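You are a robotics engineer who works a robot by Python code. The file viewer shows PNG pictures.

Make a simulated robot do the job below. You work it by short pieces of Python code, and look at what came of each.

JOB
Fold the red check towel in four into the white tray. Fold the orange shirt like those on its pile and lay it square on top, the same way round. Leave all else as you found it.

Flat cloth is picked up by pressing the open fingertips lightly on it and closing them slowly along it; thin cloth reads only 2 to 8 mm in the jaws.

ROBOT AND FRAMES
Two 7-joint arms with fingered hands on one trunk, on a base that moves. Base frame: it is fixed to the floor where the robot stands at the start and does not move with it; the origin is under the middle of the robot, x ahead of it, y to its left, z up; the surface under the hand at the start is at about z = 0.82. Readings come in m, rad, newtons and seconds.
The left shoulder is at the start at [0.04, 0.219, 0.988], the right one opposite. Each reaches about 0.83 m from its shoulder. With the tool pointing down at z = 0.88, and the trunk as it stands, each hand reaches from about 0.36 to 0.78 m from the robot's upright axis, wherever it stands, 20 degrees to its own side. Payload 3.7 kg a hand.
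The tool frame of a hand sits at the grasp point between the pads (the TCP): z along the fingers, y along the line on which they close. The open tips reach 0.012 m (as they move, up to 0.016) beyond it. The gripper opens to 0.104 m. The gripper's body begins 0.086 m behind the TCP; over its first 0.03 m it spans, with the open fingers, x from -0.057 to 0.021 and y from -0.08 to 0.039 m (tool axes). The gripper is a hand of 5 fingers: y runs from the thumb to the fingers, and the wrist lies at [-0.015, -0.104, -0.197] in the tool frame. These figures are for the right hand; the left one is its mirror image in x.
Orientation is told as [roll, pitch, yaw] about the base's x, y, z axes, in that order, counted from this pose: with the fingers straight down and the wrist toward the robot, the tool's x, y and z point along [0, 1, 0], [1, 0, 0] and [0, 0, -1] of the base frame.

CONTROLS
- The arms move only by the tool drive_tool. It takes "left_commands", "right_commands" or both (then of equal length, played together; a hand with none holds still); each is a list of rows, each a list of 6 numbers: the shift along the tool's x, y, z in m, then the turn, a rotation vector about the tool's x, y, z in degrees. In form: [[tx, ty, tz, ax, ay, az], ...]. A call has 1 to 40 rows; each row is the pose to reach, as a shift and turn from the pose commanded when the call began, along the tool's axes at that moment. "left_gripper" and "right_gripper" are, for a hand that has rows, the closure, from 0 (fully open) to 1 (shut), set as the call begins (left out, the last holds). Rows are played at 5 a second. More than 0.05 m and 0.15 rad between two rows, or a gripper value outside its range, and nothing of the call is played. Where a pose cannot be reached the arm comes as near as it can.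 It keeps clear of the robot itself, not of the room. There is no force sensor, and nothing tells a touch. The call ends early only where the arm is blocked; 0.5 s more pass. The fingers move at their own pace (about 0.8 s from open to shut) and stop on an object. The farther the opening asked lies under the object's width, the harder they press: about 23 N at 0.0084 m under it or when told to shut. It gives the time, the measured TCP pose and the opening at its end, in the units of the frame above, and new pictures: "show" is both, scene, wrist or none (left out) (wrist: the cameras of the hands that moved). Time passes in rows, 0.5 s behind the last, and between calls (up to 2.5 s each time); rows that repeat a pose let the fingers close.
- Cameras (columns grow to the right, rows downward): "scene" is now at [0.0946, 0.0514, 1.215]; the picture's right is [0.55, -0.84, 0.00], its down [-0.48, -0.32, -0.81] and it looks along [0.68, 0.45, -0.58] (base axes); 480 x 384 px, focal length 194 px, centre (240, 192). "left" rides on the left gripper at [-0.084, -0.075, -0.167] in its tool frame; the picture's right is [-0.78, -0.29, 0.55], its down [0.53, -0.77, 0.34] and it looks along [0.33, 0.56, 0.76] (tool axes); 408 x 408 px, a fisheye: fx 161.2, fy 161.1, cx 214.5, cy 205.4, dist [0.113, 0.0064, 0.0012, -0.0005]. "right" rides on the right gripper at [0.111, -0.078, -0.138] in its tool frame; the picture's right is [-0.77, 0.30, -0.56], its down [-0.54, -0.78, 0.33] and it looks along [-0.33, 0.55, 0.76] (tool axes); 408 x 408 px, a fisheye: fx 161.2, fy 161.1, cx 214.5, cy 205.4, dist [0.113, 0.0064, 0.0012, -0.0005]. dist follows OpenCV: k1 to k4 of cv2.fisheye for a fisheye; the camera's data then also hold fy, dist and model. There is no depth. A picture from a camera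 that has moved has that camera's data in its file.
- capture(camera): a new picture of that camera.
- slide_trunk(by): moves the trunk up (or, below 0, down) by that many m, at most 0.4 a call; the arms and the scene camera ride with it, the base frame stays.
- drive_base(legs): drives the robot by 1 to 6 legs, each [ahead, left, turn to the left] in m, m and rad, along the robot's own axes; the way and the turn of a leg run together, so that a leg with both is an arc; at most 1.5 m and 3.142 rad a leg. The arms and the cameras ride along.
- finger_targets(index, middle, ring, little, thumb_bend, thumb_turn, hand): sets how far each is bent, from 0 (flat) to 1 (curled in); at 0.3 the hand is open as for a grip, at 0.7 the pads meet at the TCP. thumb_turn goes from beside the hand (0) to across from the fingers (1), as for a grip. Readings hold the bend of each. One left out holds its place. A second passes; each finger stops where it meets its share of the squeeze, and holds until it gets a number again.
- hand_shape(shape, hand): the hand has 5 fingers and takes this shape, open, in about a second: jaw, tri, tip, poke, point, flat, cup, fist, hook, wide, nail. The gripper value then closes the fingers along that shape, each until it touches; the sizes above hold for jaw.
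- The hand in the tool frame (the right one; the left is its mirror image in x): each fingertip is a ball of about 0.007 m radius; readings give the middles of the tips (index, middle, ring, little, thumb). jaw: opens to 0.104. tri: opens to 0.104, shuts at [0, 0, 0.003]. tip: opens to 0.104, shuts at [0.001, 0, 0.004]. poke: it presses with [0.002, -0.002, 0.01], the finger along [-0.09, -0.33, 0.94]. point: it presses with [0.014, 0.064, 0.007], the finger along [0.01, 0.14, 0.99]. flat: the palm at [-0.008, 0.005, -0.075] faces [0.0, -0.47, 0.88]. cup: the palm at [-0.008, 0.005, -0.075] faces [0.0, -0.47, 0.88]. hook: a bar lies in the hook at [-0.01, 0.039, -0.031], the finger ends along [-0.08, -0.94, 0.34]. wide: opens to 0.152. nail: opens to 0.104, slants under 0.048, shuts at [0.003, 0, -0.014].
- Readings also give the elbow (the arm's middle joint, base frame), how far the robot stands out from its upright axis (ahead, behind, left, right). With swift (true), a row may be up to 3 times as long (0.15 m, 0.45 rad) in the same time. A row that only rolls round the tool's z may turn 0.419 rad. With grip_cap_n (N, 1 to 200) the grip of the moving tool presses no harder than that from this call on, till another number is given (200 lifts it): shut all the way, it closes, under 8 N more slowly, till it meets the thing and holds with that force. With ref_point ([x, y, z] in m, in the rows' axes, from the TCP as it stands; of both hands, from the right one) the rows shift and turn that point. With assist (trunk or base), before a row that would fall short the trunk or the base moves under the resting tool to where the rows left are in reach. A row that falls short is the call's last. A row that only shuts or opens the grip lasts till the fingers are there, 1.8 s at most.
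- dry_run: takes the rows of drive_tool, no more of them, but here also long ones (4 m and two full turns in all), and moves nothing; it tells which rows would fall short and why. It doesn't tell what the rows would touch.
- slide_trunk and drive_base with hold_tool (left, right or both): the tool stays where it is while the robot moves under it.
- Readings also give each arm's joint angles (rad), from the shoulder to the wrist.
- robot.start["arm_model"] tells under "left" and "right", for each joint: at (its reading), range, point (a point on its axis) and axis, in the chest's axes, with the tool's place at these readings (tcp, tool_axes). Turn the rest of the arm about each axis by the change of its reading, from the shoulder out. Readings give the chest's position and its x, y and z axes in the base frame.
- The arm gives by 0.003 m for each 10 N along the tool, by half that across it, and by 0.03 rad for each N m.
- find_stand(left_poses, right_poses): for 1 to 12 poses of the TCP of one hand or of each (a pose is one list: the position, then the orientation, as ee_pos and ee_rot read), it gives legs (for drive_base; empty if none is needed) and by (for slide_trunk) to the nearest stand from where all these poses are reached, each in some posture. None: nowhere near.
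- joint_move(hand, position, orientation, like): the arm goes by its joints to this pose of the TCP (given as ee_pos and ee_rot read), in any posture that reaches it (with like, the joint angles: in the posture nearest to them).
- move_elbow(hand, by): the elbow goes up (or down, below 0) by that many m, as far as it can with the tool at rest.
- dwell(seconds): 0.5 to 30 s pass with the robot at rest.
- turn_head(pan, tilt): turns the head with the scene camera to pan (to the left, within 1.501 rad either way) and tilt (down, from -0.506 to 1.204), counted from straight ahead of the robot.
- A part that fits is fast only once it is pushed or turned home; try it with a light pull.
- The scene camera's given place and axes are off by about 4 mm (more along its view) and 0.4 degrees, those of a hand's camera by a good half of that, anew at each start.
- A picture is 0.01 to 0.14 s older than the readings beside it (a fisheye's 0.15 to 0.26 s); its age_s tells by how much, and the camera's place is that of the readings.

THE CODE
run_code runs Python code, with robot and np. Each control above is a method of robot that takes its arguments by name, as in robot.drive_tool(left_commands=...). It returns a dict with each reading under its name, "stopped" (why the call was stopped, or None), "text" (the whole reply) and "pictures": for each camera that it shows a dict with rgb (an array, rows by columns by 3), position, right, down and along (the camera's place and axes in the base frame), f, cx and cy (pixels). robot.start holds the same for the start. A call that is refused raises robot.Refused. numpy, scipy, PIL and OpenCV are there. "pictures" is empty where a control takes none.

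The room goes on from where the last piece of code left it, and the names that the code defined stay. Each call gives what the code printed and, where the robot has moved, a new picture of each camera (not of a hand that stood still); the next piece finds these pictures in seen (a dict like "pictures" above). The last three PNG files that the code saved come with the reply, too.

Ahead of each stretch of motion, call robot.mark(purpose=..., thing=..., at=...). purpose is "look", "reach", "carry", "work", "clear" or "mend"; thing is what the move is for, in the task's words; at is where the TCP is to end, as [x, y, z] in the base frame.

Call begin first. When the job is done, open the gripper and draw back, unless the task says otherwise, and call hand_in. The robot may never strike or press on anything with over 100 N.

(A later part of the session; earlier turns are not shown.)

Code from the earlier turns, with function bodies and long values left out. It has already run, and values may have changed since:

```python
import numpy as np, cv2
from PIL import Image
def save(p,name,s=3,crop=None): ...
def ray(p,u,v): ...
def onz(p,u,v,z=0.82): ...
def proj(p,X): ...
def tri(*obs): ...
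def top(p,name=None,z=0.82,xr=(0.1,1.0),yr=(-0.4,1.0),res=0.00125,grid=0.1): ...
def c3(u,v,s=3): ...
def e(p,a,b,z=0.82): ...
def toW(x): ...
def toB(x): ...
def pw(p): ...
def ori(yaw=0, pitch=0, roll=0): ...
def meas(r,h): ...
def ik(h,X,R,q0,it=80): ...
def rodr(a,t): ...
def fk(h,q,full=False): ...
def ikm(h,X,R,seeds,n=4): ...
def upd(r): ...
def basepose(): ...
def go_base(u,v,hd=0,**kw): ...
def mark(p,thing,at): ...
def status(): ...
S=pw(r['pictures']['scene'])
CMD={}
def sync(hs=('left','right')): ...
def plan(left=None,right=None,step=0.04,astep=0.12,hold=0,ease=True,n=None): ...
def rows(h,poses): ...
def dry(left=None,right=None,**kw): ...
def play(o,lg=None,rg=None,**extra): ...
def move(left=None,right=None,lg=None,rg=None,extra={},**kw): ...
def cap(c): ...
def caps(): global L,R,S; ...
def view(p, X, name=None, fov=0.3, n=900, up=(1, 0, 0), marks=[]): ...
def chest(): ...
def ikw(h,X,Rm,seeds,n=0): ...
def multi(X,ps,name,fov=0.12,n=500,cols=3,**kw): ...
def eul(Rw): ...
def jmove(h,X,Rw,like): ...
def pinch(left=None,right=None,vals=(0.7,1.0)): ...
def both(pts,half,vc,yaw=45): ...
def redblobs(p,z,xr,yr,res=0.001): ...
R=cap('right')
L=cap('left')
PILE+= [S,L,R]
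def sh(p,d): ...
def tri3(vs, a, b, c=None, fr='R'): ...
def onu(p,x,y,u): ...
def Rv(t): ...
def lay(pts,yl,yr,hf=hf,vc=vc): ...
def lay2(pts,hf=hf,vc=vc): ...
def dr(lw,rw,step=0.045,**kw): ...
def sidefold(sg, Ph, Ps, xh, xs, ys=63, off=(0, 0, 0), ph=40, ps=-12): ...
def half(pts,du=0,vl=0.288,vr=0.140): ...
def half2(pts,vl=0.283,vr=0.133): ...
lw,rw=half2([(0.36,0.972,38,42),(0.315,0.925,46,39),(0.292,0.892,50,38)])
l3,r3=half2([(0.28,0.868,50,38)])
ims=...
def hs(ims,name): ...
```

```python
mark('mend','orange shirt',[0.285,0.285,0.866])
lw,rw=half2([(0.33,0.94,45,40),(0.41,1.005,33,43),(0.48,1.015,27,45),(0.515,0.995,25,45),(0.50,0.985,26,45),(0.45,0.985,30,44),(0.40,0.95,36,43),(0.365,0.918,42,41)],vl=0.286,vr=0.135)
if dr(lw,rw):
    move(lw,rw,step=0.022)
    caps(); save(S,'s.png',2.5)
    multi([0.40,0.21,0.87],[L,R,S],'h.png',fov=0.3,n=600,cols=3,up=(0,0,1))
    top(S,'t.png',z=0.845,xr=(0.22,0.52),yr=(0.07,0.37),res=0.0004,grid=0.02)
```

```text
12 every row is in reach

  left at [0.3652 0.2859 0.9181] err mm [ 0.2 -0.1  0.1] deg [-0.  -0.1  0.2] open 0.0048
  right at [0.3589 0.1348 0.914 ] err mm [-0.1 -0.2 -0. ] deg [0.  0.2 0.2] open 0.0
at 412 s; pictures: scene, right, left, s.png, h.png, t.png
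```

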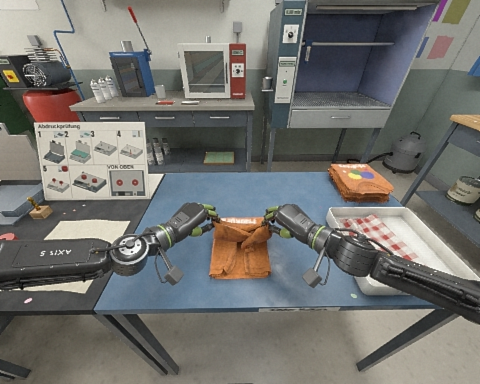

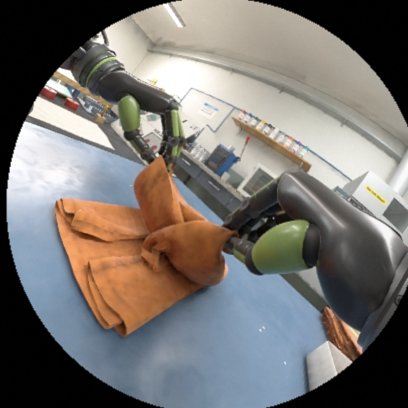

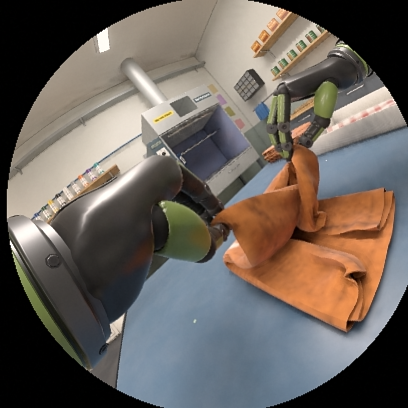

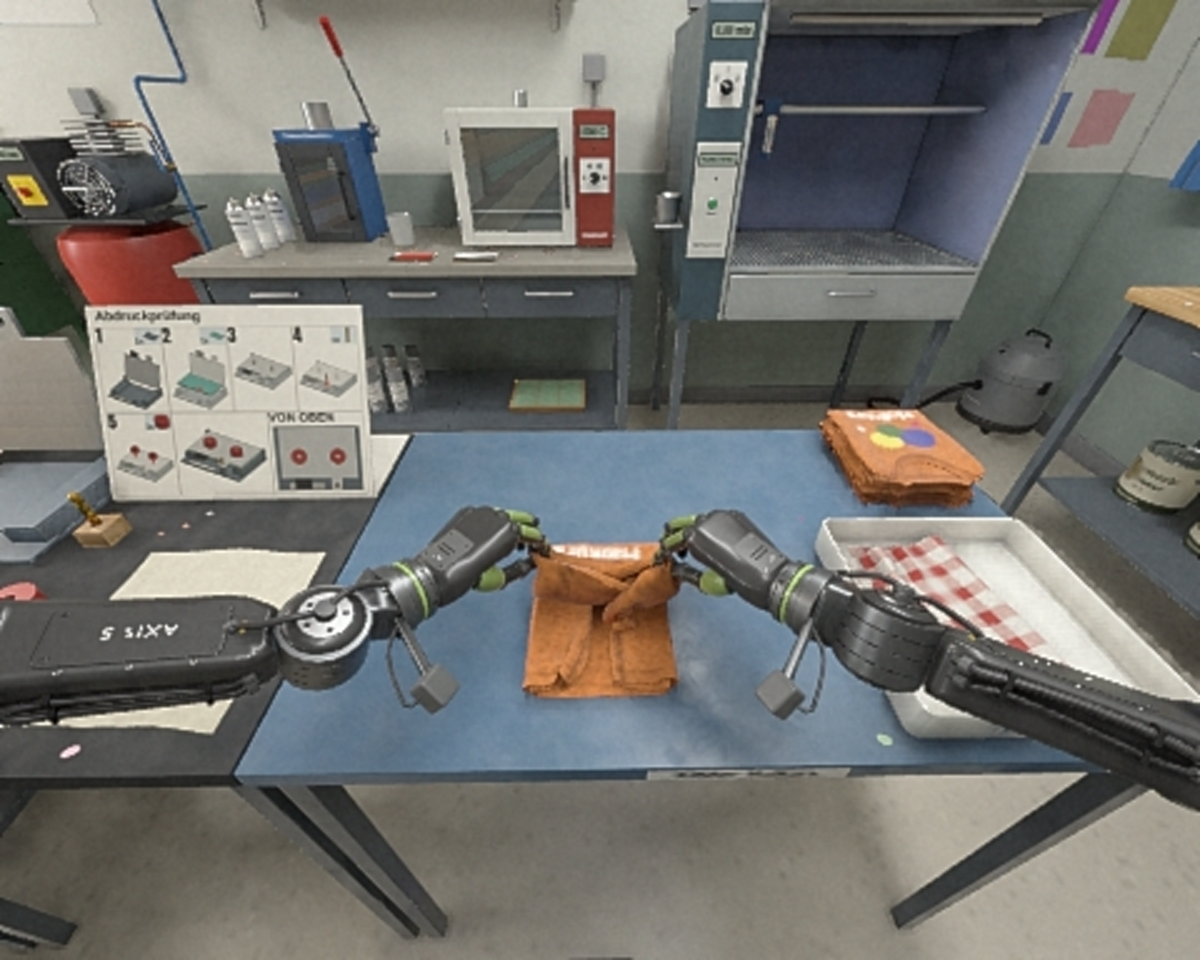

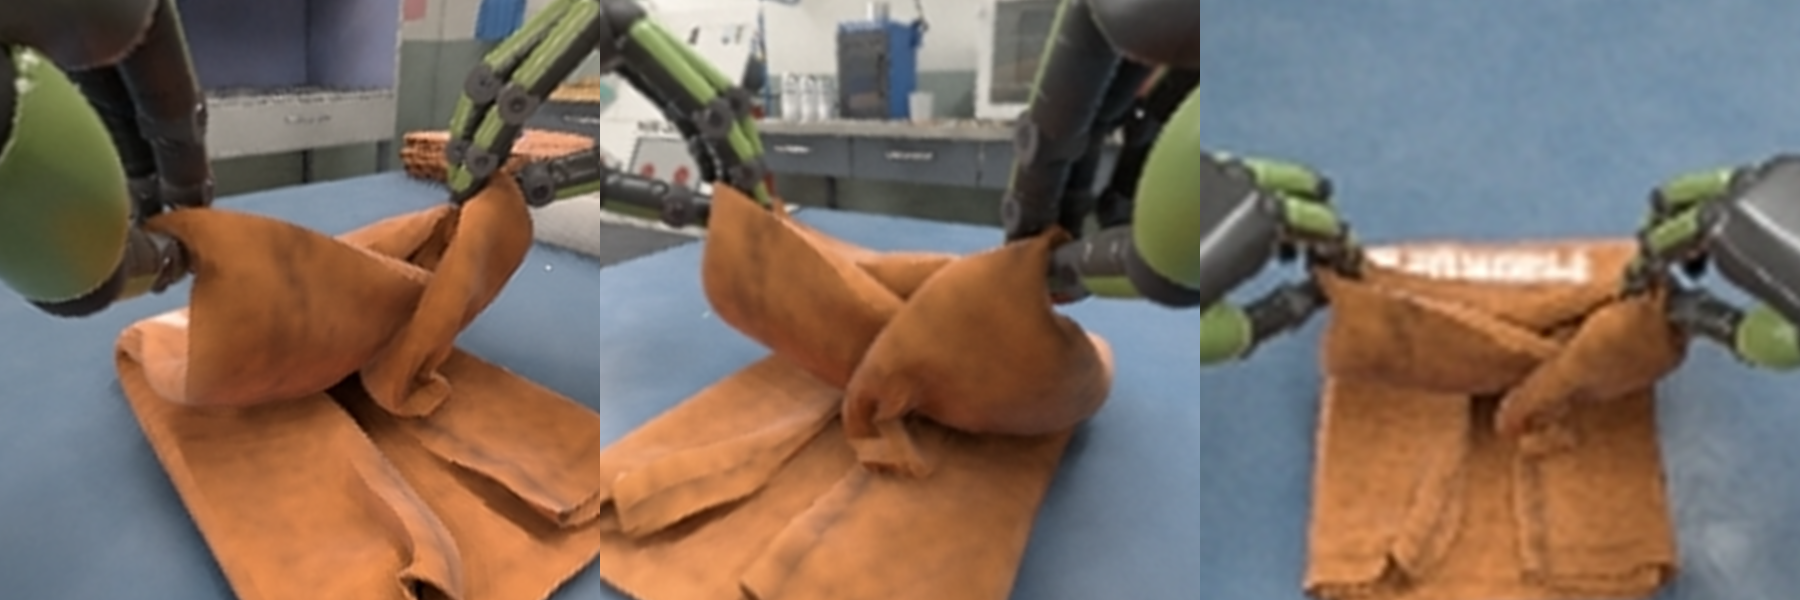

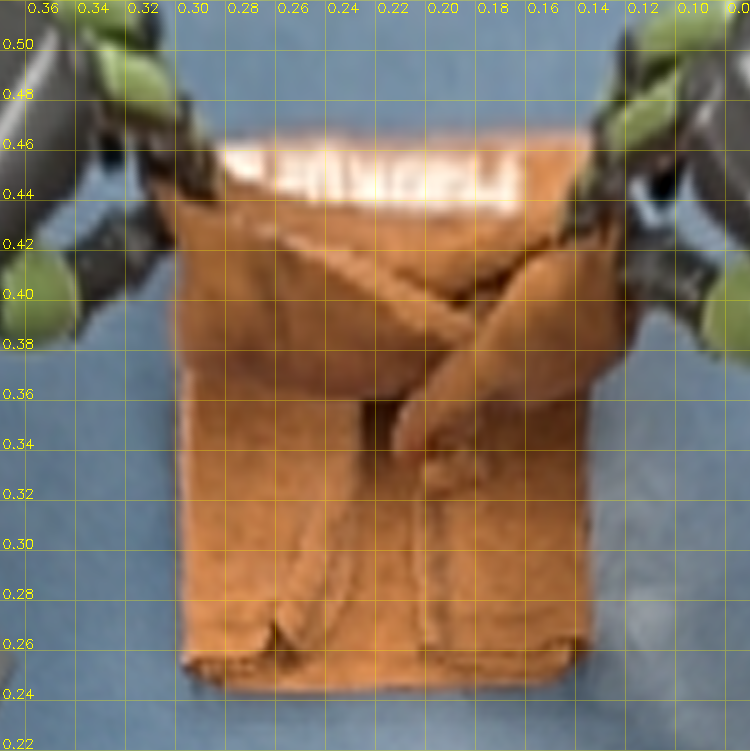

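```python
mark('work','orange shirt',[0.29,0.285,0.86])
lw,rw=half2([(0.33,0.885,48,39),(0.305,0.868,50,38),(0.288,0.861,50,38)],vl=0.286,vr=0.133)
if dr(lw,rw):
    move(lw,rw,step=0.02)
    caps()
    multi([0.32,0.21,0.85],[L,R,S],'h.png',fov=0.25,n=600,cols=3,up=(0,0,1))
    top(S,'t.png',z=0.845,xr=(0.22,0.52),yr=(0.07,0.37),res=0.0004,grid=0.02)
```

```text
4 every row is in reach

  left at [0.2874 0.2863 0.8615] err mm [-0.6  0.3  0.5] deg [ 0.2  0.1 -0.1] open 0.0046
  right at [0.2816 0.133  0.8567] err mm [-0.4 -0.  -0.3] deg [-0.   0.3  0.3] open 0.0
at 414 s; pictures: scene, right, left, h.png, t.png
```

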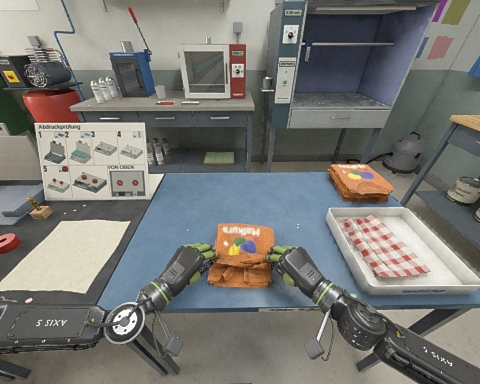

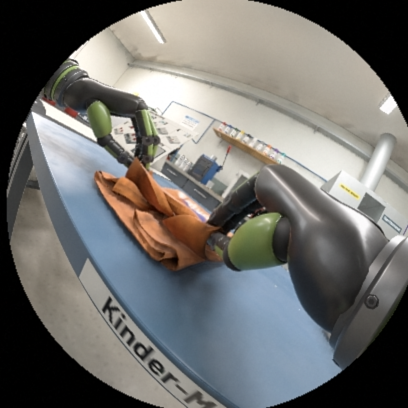

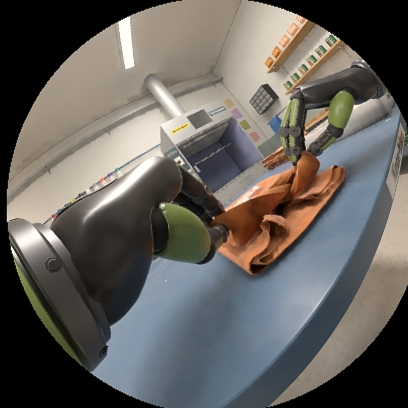

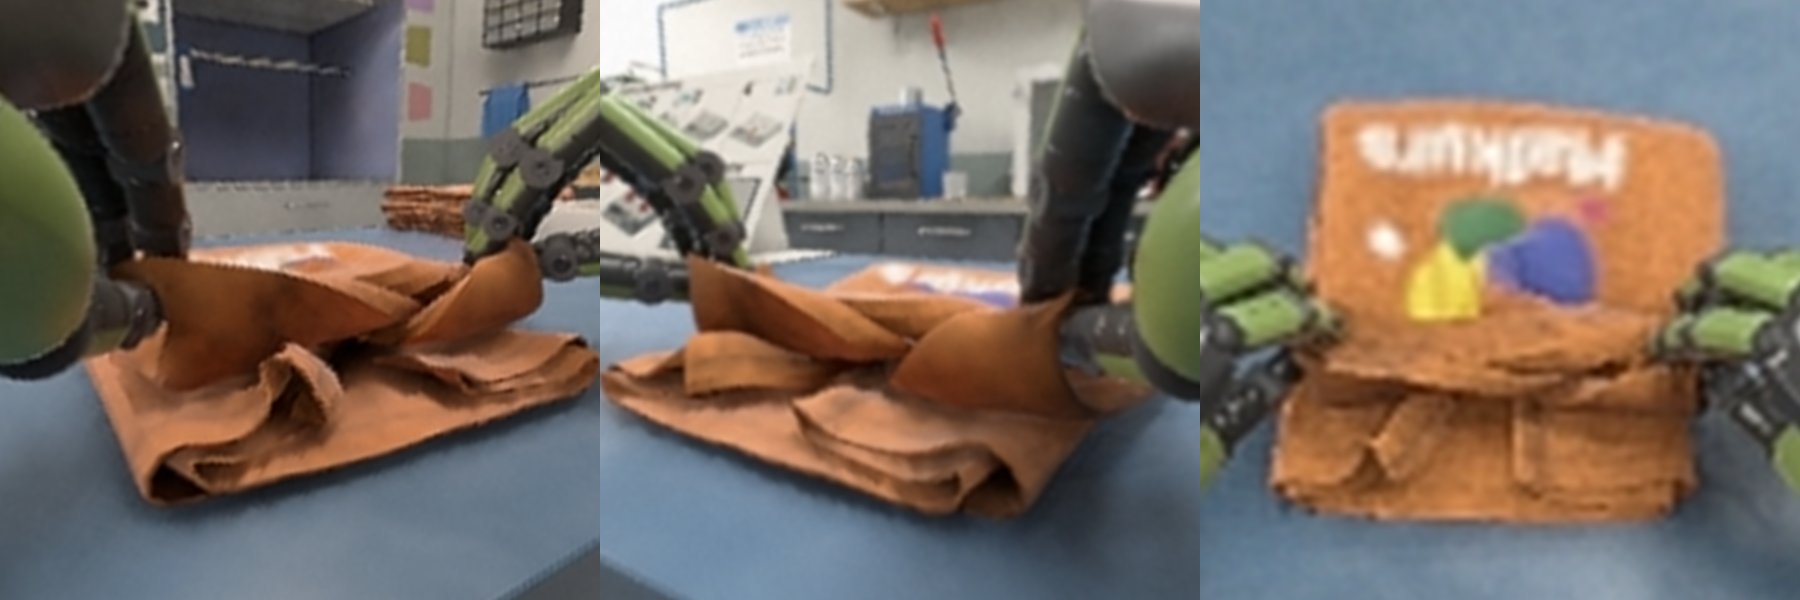

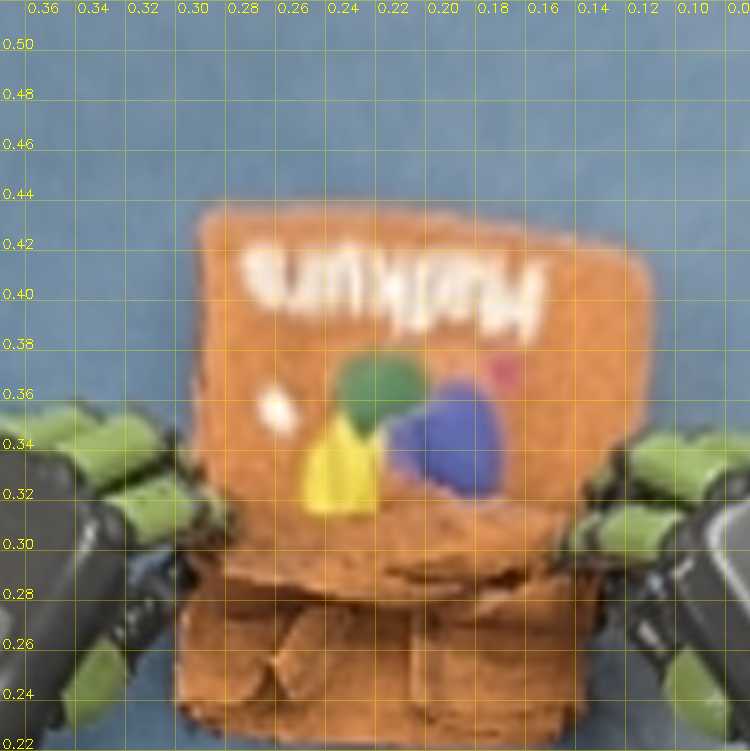

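```python
mark('clear','orange shirt',[0.25,0.30,0.88])
move([([0.284,0.288,0.868],ori(-38,48))],[([0.278,0.131,0.864],ori(38,48))],lg=0.72,rg=0.72,n=2)
caps()
multi([0.29,0.21,0.85],[L,R,S],'h.png',fov=0.25,n=600,cols=3,up=(0,0,1));
```

```text
left at [0.2834 0.2882 0.8681] err mm [-0.6  0.2  0.1] deg [-0.2 -0.1 -0.1] open 0.0298
  right at [0.278  0.1309 0.8637] err mm [-0.  -0.1 -0.3] deg [-0.2  0.  -0. ] open 0.03
at 416 s; pictures: scene, right, left, h.png
```

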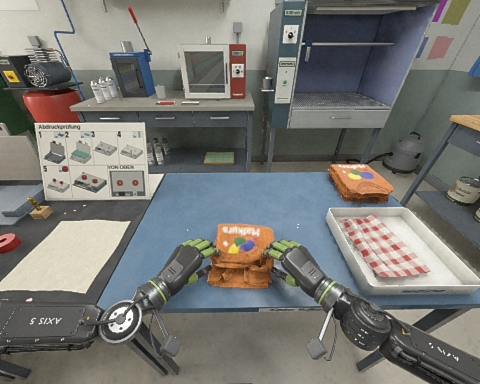

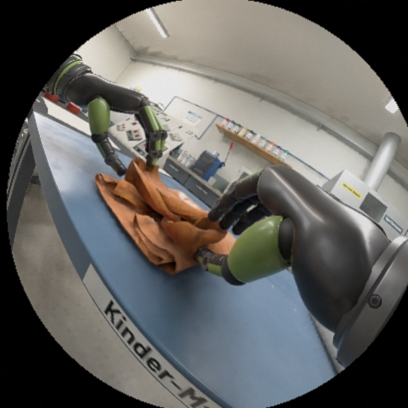

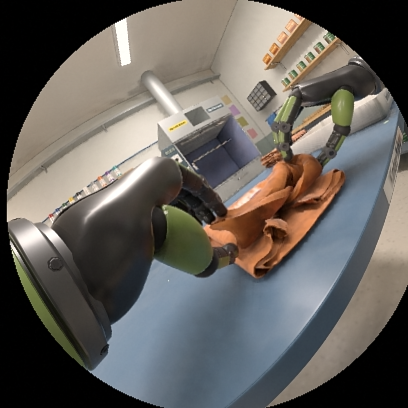

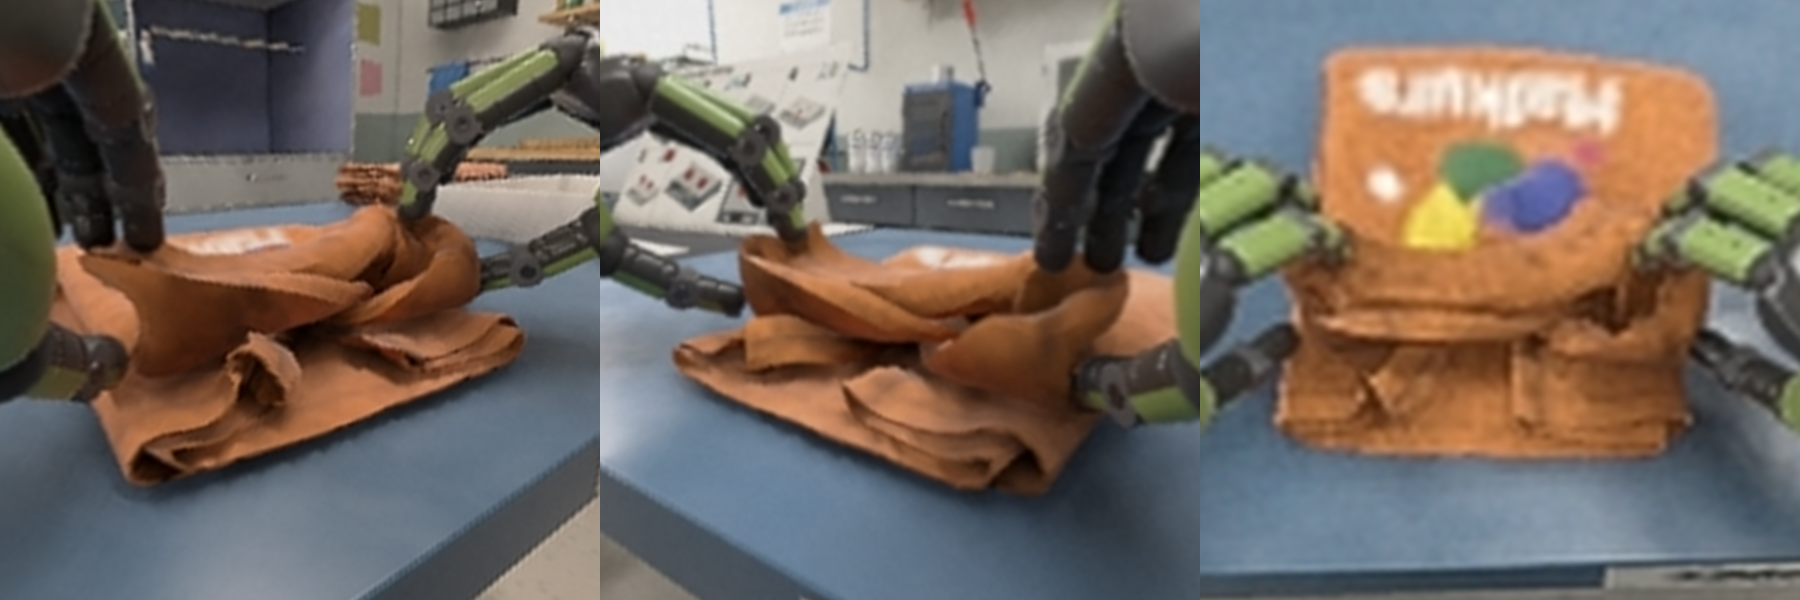

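```python
mark('mend','orange shirt',[0.34,0.275,0.90])
lw=[([0.285,0.295,0.90],ori(-40,40)),([0.335,0.278,0.915],ori(-45,12))]
rw=[([0.279,0.124,0.896],ori(40,40)),([0.335,0.138,0.911],ori(45,12))]
if dr(lw,rw):
    move(lw,rw,step=0.03)
    caps(); status()
    vs=multi([0.30,0.21,0.85],[L,R,S],'h.png',fov=0.25,n=900,cols=2,up=(0,0,1))
```

```text
7 every row is in reach

  left at [0.335  0.2775 0.9142] err mm [-0.  -0.5 -0.8] deg [-0.1  0.   0.1] open 0.0298
  right at [0.3351 0.1378 0.9112] err mm [ 0.1 -0.2  0.2] deg [-0.1 -0.   0.1] open 0.0298
left [0.335  0.2775 0.9142] yaw -44.9 pitch 12.1 roll -0.1 open 0.0298 q [ 2.11  0.7  -2.3   2.14  0.82 -0.42  1.2 ] elb [0.14 0.63 1.22]
right [0.3351 0.1378 0.9112] yaw 45.1 pitch 11.9 roll -0.1 open 0.0298 q [ 1.26  0.89 -1.28  2.14  1.03 -0.94  0.53] elb [ 0.12 -0.24  1.05]
chest [-0.122  0.215  1.106] t 417.8
at 418 s; pictures: scene, right, left, h.png
```

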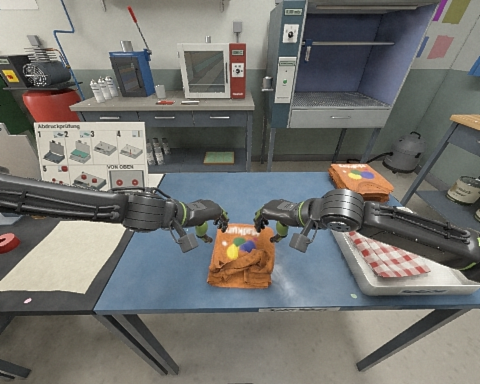

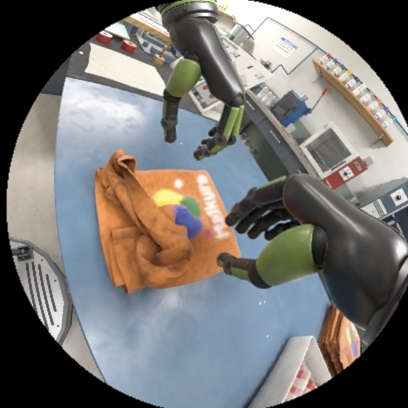

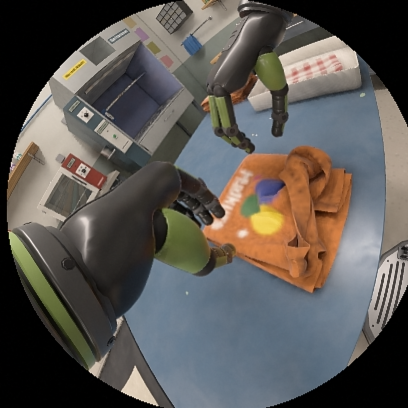

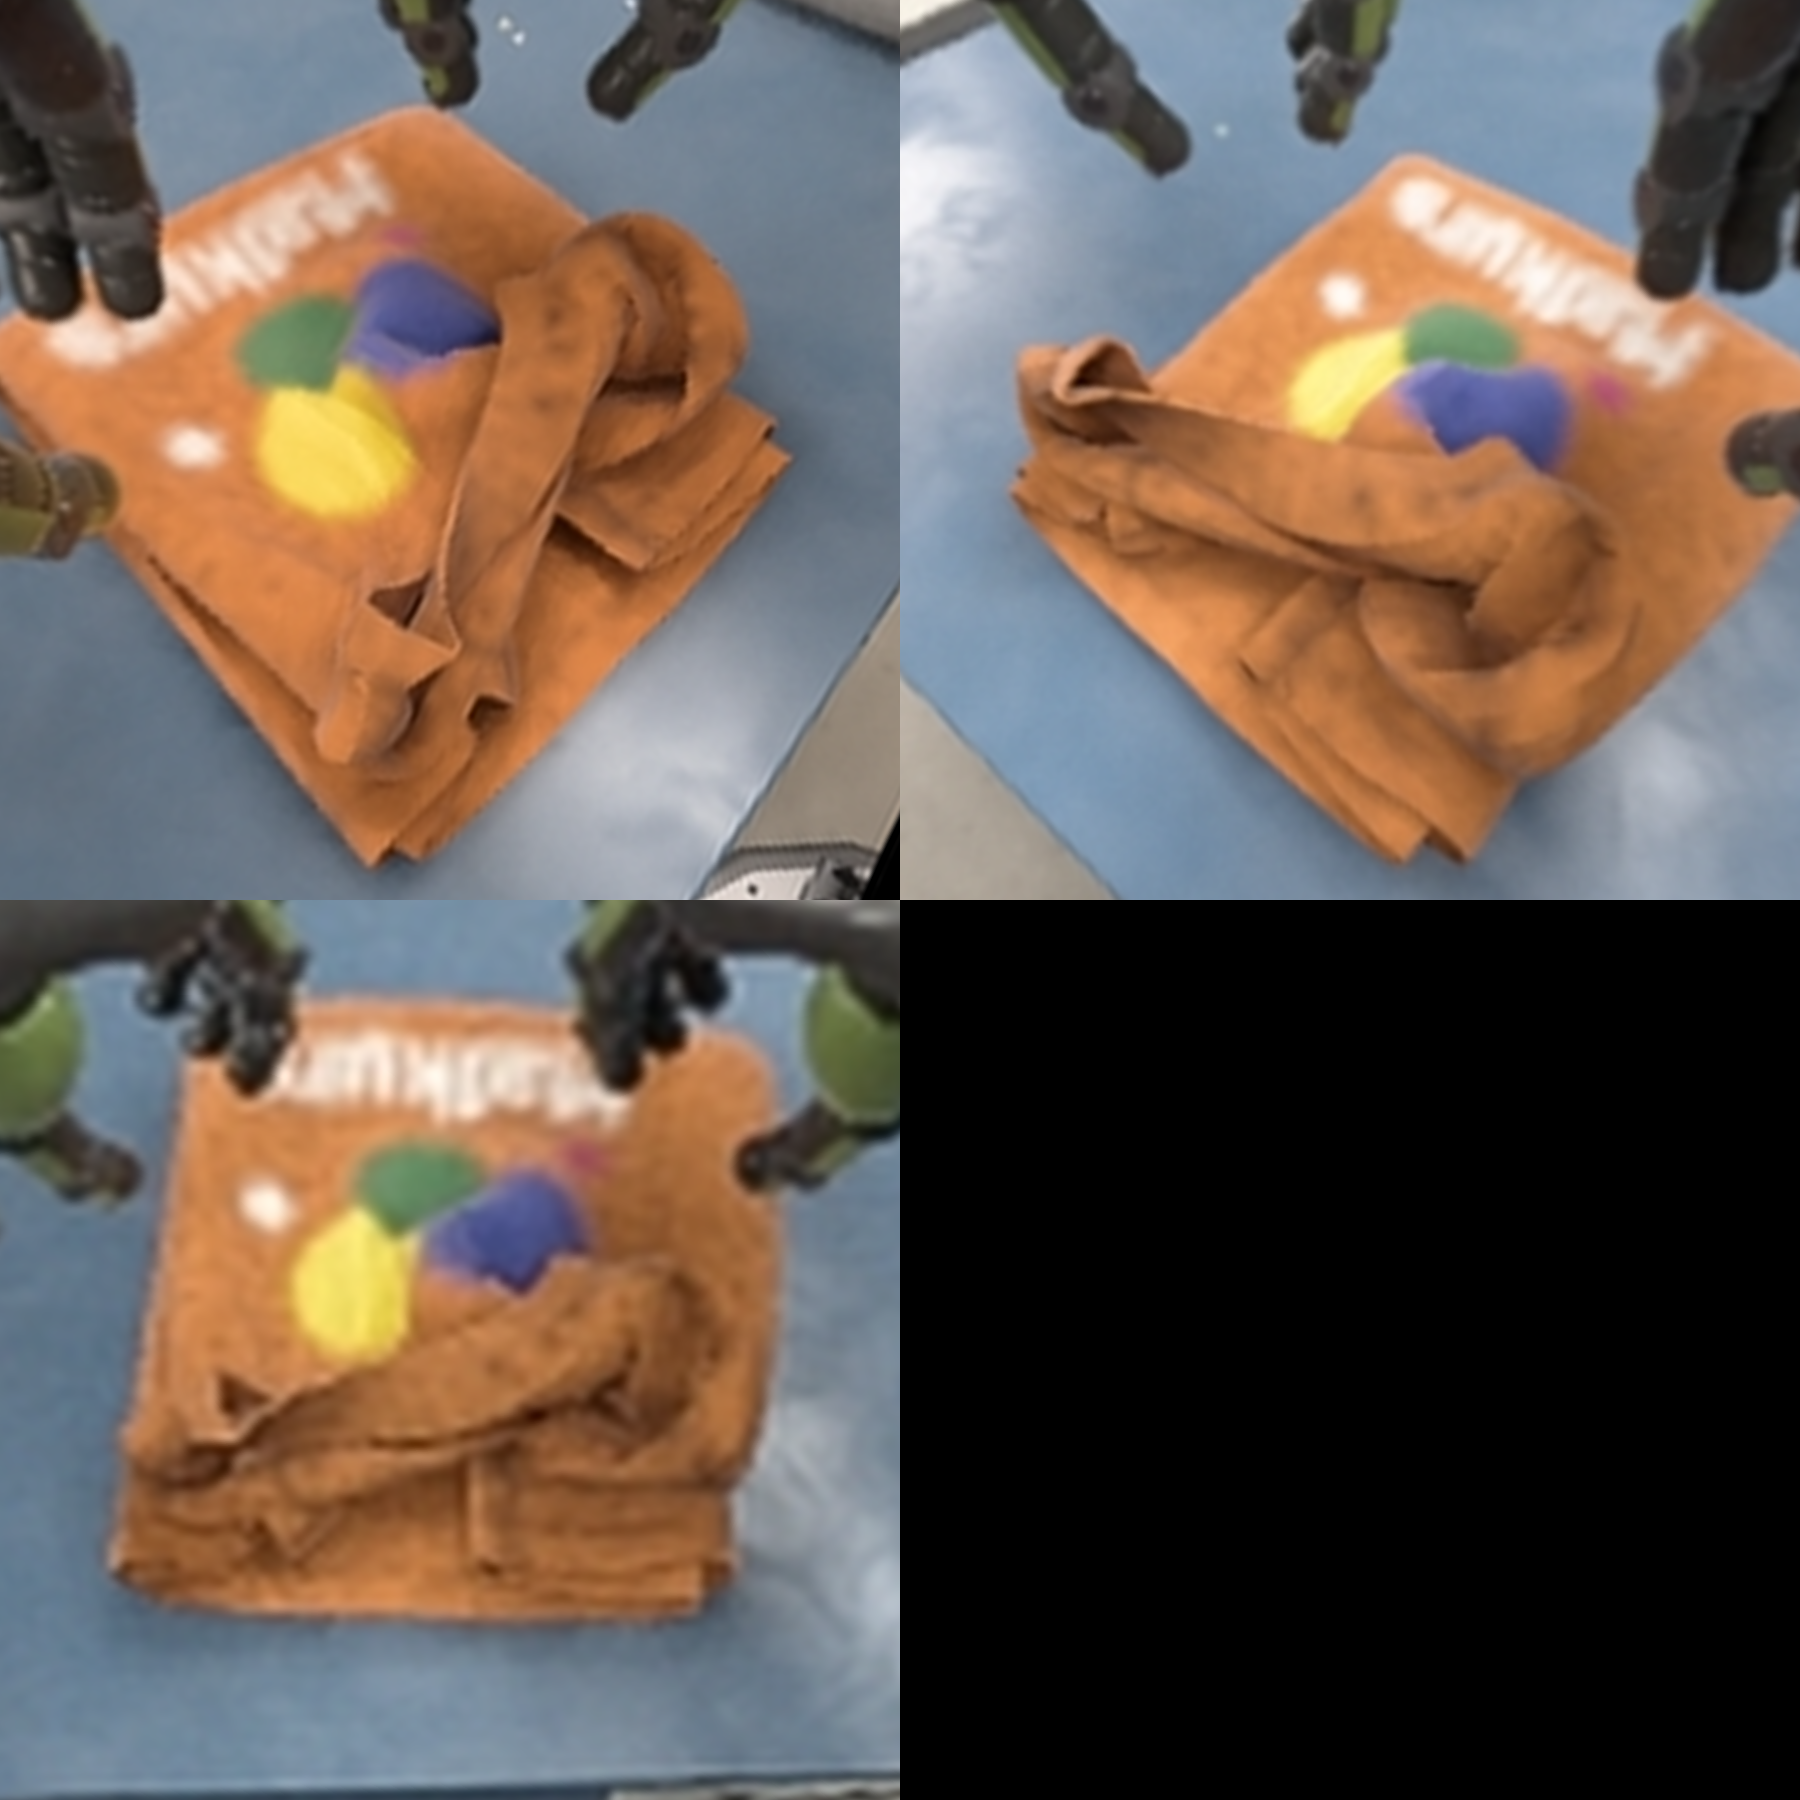

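```python
print('R tip',tri3(vs,(497,283),(603,440),(560,360)))
print('R corner',tri3(vs,(605,222),(715,550),(690,378)))
print('L tip',tri3(vs,(458,650),(150,395),(245,540)))
print('L corner',tri3(vs,(340,760),(125,350),(135,540)))
print('star',tri3(vs,(195,447),(441,297),(268,305)))
print('pink',tri3(vs,(400,237),(710,395),(588,258)))
print('green',tri3(vs,(295,342),(560,338),(418,285)))
print('blue',tri3(vs,(420,310),(585,410),(510,330)))
print('yellow',tri3(vs,(335,445),(440,378),(350,385)))
print('hem L',tri3(vs,(373,866),(110,490),(112,670)))
print('hem R',tri3(vs,(775,422),(570,862),(738,660)))
print('far R',tri3(vs,(425,107),None,(760,145)))
print('far L',tri3(vs,None,(505,155),(205,100)))
```

```text
R tip (array([0.3087, 0.1722, 0.8756]), [0.0019, 0.0013, 0.0013])
R corner (array([0.297 , 0.1381, 0.8809]), [0.0008, 0.0017, 0.0024])
L tip (array([0.2462, 0.2573, 0.8869]), [0.0048, 0.0028, 0.0028])
L corner (array([0.2538, 0.286 , 0.875 ]), [0.0073, 0.0055, 0.0022])
star (array([0.3527, 0.2552, 0.8418]), [0.0031, 0.0009, 0.0024])
pink (array([0.3589, 0.1612, 0.854 ]), [0.0022, 0.0004, 0.0025])
green (array([0.357 , 0.2109, 0.8462]), [0.0025, 0.001, 0.0017])
blue (array([0.327 , 0.1849, 0.8616]), [0.0022, 0.001, 0.003])
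yellow (array([0.3188, 0.2298, 0.849 ]), [0.003, 0.0014, 0.0023])
hem L (array([0.2386, 0.2953, 0.8274]), [0.0039, 0.0021, 0.0038])
hem R (array([0.2338, 0.129 , 0.8396]), [0.0048, 0.002, 0.003])
far R (array([0.3993, 0.1072, 0.8562]), [0.0028, 0.0028])
far L (array([0.4264, 0.278 , 0.8507]), [0.0023, 0.0023])
at 418 s; pictures: none, as the robot has not moved
```

```python
mark('mend','orange shirt',[0.21,0.286,0.864])
rw=[([0.318,0.135,0.89],ori(45,0)),([0.308,0.135,0.871],ori(45,-4)),([0.283,0.135,0.869],ori(45,-4)),([0.262,0.136,0.878],ori(45,-2)),([0.238,0.137,0.877],ori(45,0)),([0.215,0.138,0.862],ori(45,0)),([0.20,0.138,0.856],ori(45,0))]
lw=[([0.31,0.287,0.897],ori(-45,4)),([0.288,0.288,0.878],ori(-45,0)),([0.268,0.288,0.872],ori(-45,0)),([0.25,0.288,0.872],ori(-45,0)),([0.23,0.288,0.872],ori(-45,0)),([0.212,0.288,0.863],ori(-45,0)),([0.198,0.288,0.858],ori(-45,0))]
if dr(lw,rw):
    move(lw,rw,lg=0.52,rg=0.52,step=0.016)
    caps()
    vs=multi([0.28,0.21,0.85],[L,R,S],'h.png',fov=0.28,n=600,cols=3,up=(0,0,1))
```

```text
7 every row is in reach

  left at [0.1984 0.2875 0.8579] err mm [ 0.4 -0.5 -0.1] deg [ 0.  0. -0.] open 0.0496
  right at [0.1994 0.1381 0.8561] err mm [-0.6  0.1  0.1] deg [-0.2  0.2 -0.1] open 0.0496
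at 422 s; pictures: scene, right, left, h.png
```

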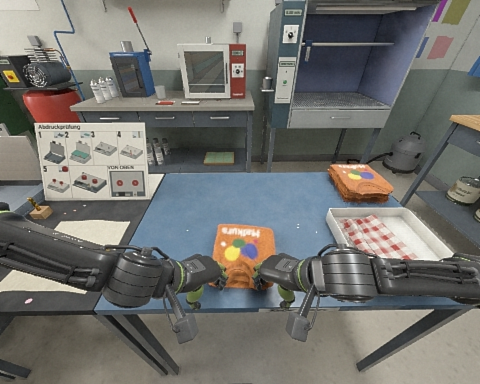

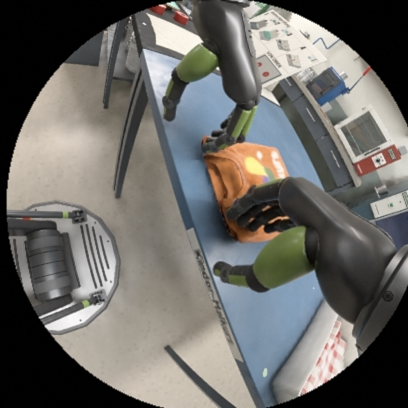

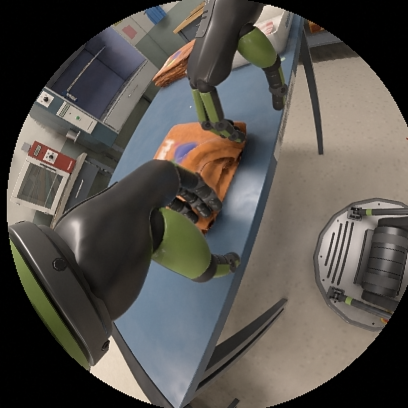

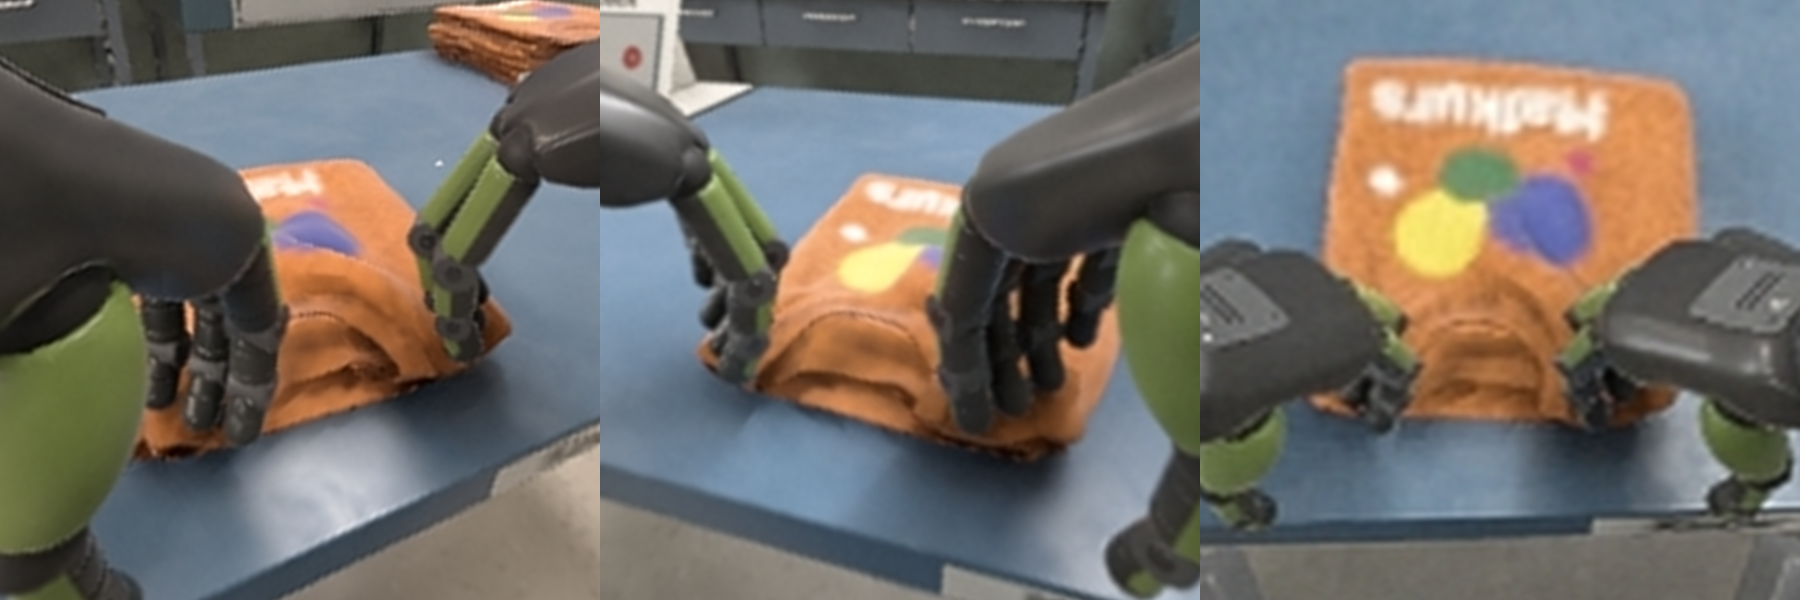

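```python
mark('reach','orange shirt',[0.27,0.29,0.85])
lw=[([0.205,0.296,0.885],ori(-45,0)),([0.27,0.315,0.92],ori(-45,0))]
rw=[([0.205,0.128,0.882],ori(45,0)),([0.27,0.10,0.917],ori(45,0))]
move(lw,rw,step=0.03)
caps()
vs=multi([0.32,0.205,0.84],[L,R,S],'h.png',fov=0.28,n=900,cols=2,up=(0,0,1))
hs([top(S,z=0.845,xr=(0.17,0.47),yr=(0.05,0.35),res=0.0004,grid=0.02),top(PILE[-3],z=0.878,xr=(0.52,0.82),yr=(-0.45,-0.15),res=0.0004,grid=0.02)],'t.png')
```

```text
left at [0.2695 0.3148 0.9197] err mm [-0.5 -0.2 -0.3] deg [-0.1 -0.1 -0. ] open 0.0496
  right at [0.2695 0.1    0.9174] err mm [-0.5 -0.   0.4] deg [-0.1  0.  -0.1] open 0.0496
at 424 s; pictures: scene, right, left, h.png, t.png
```

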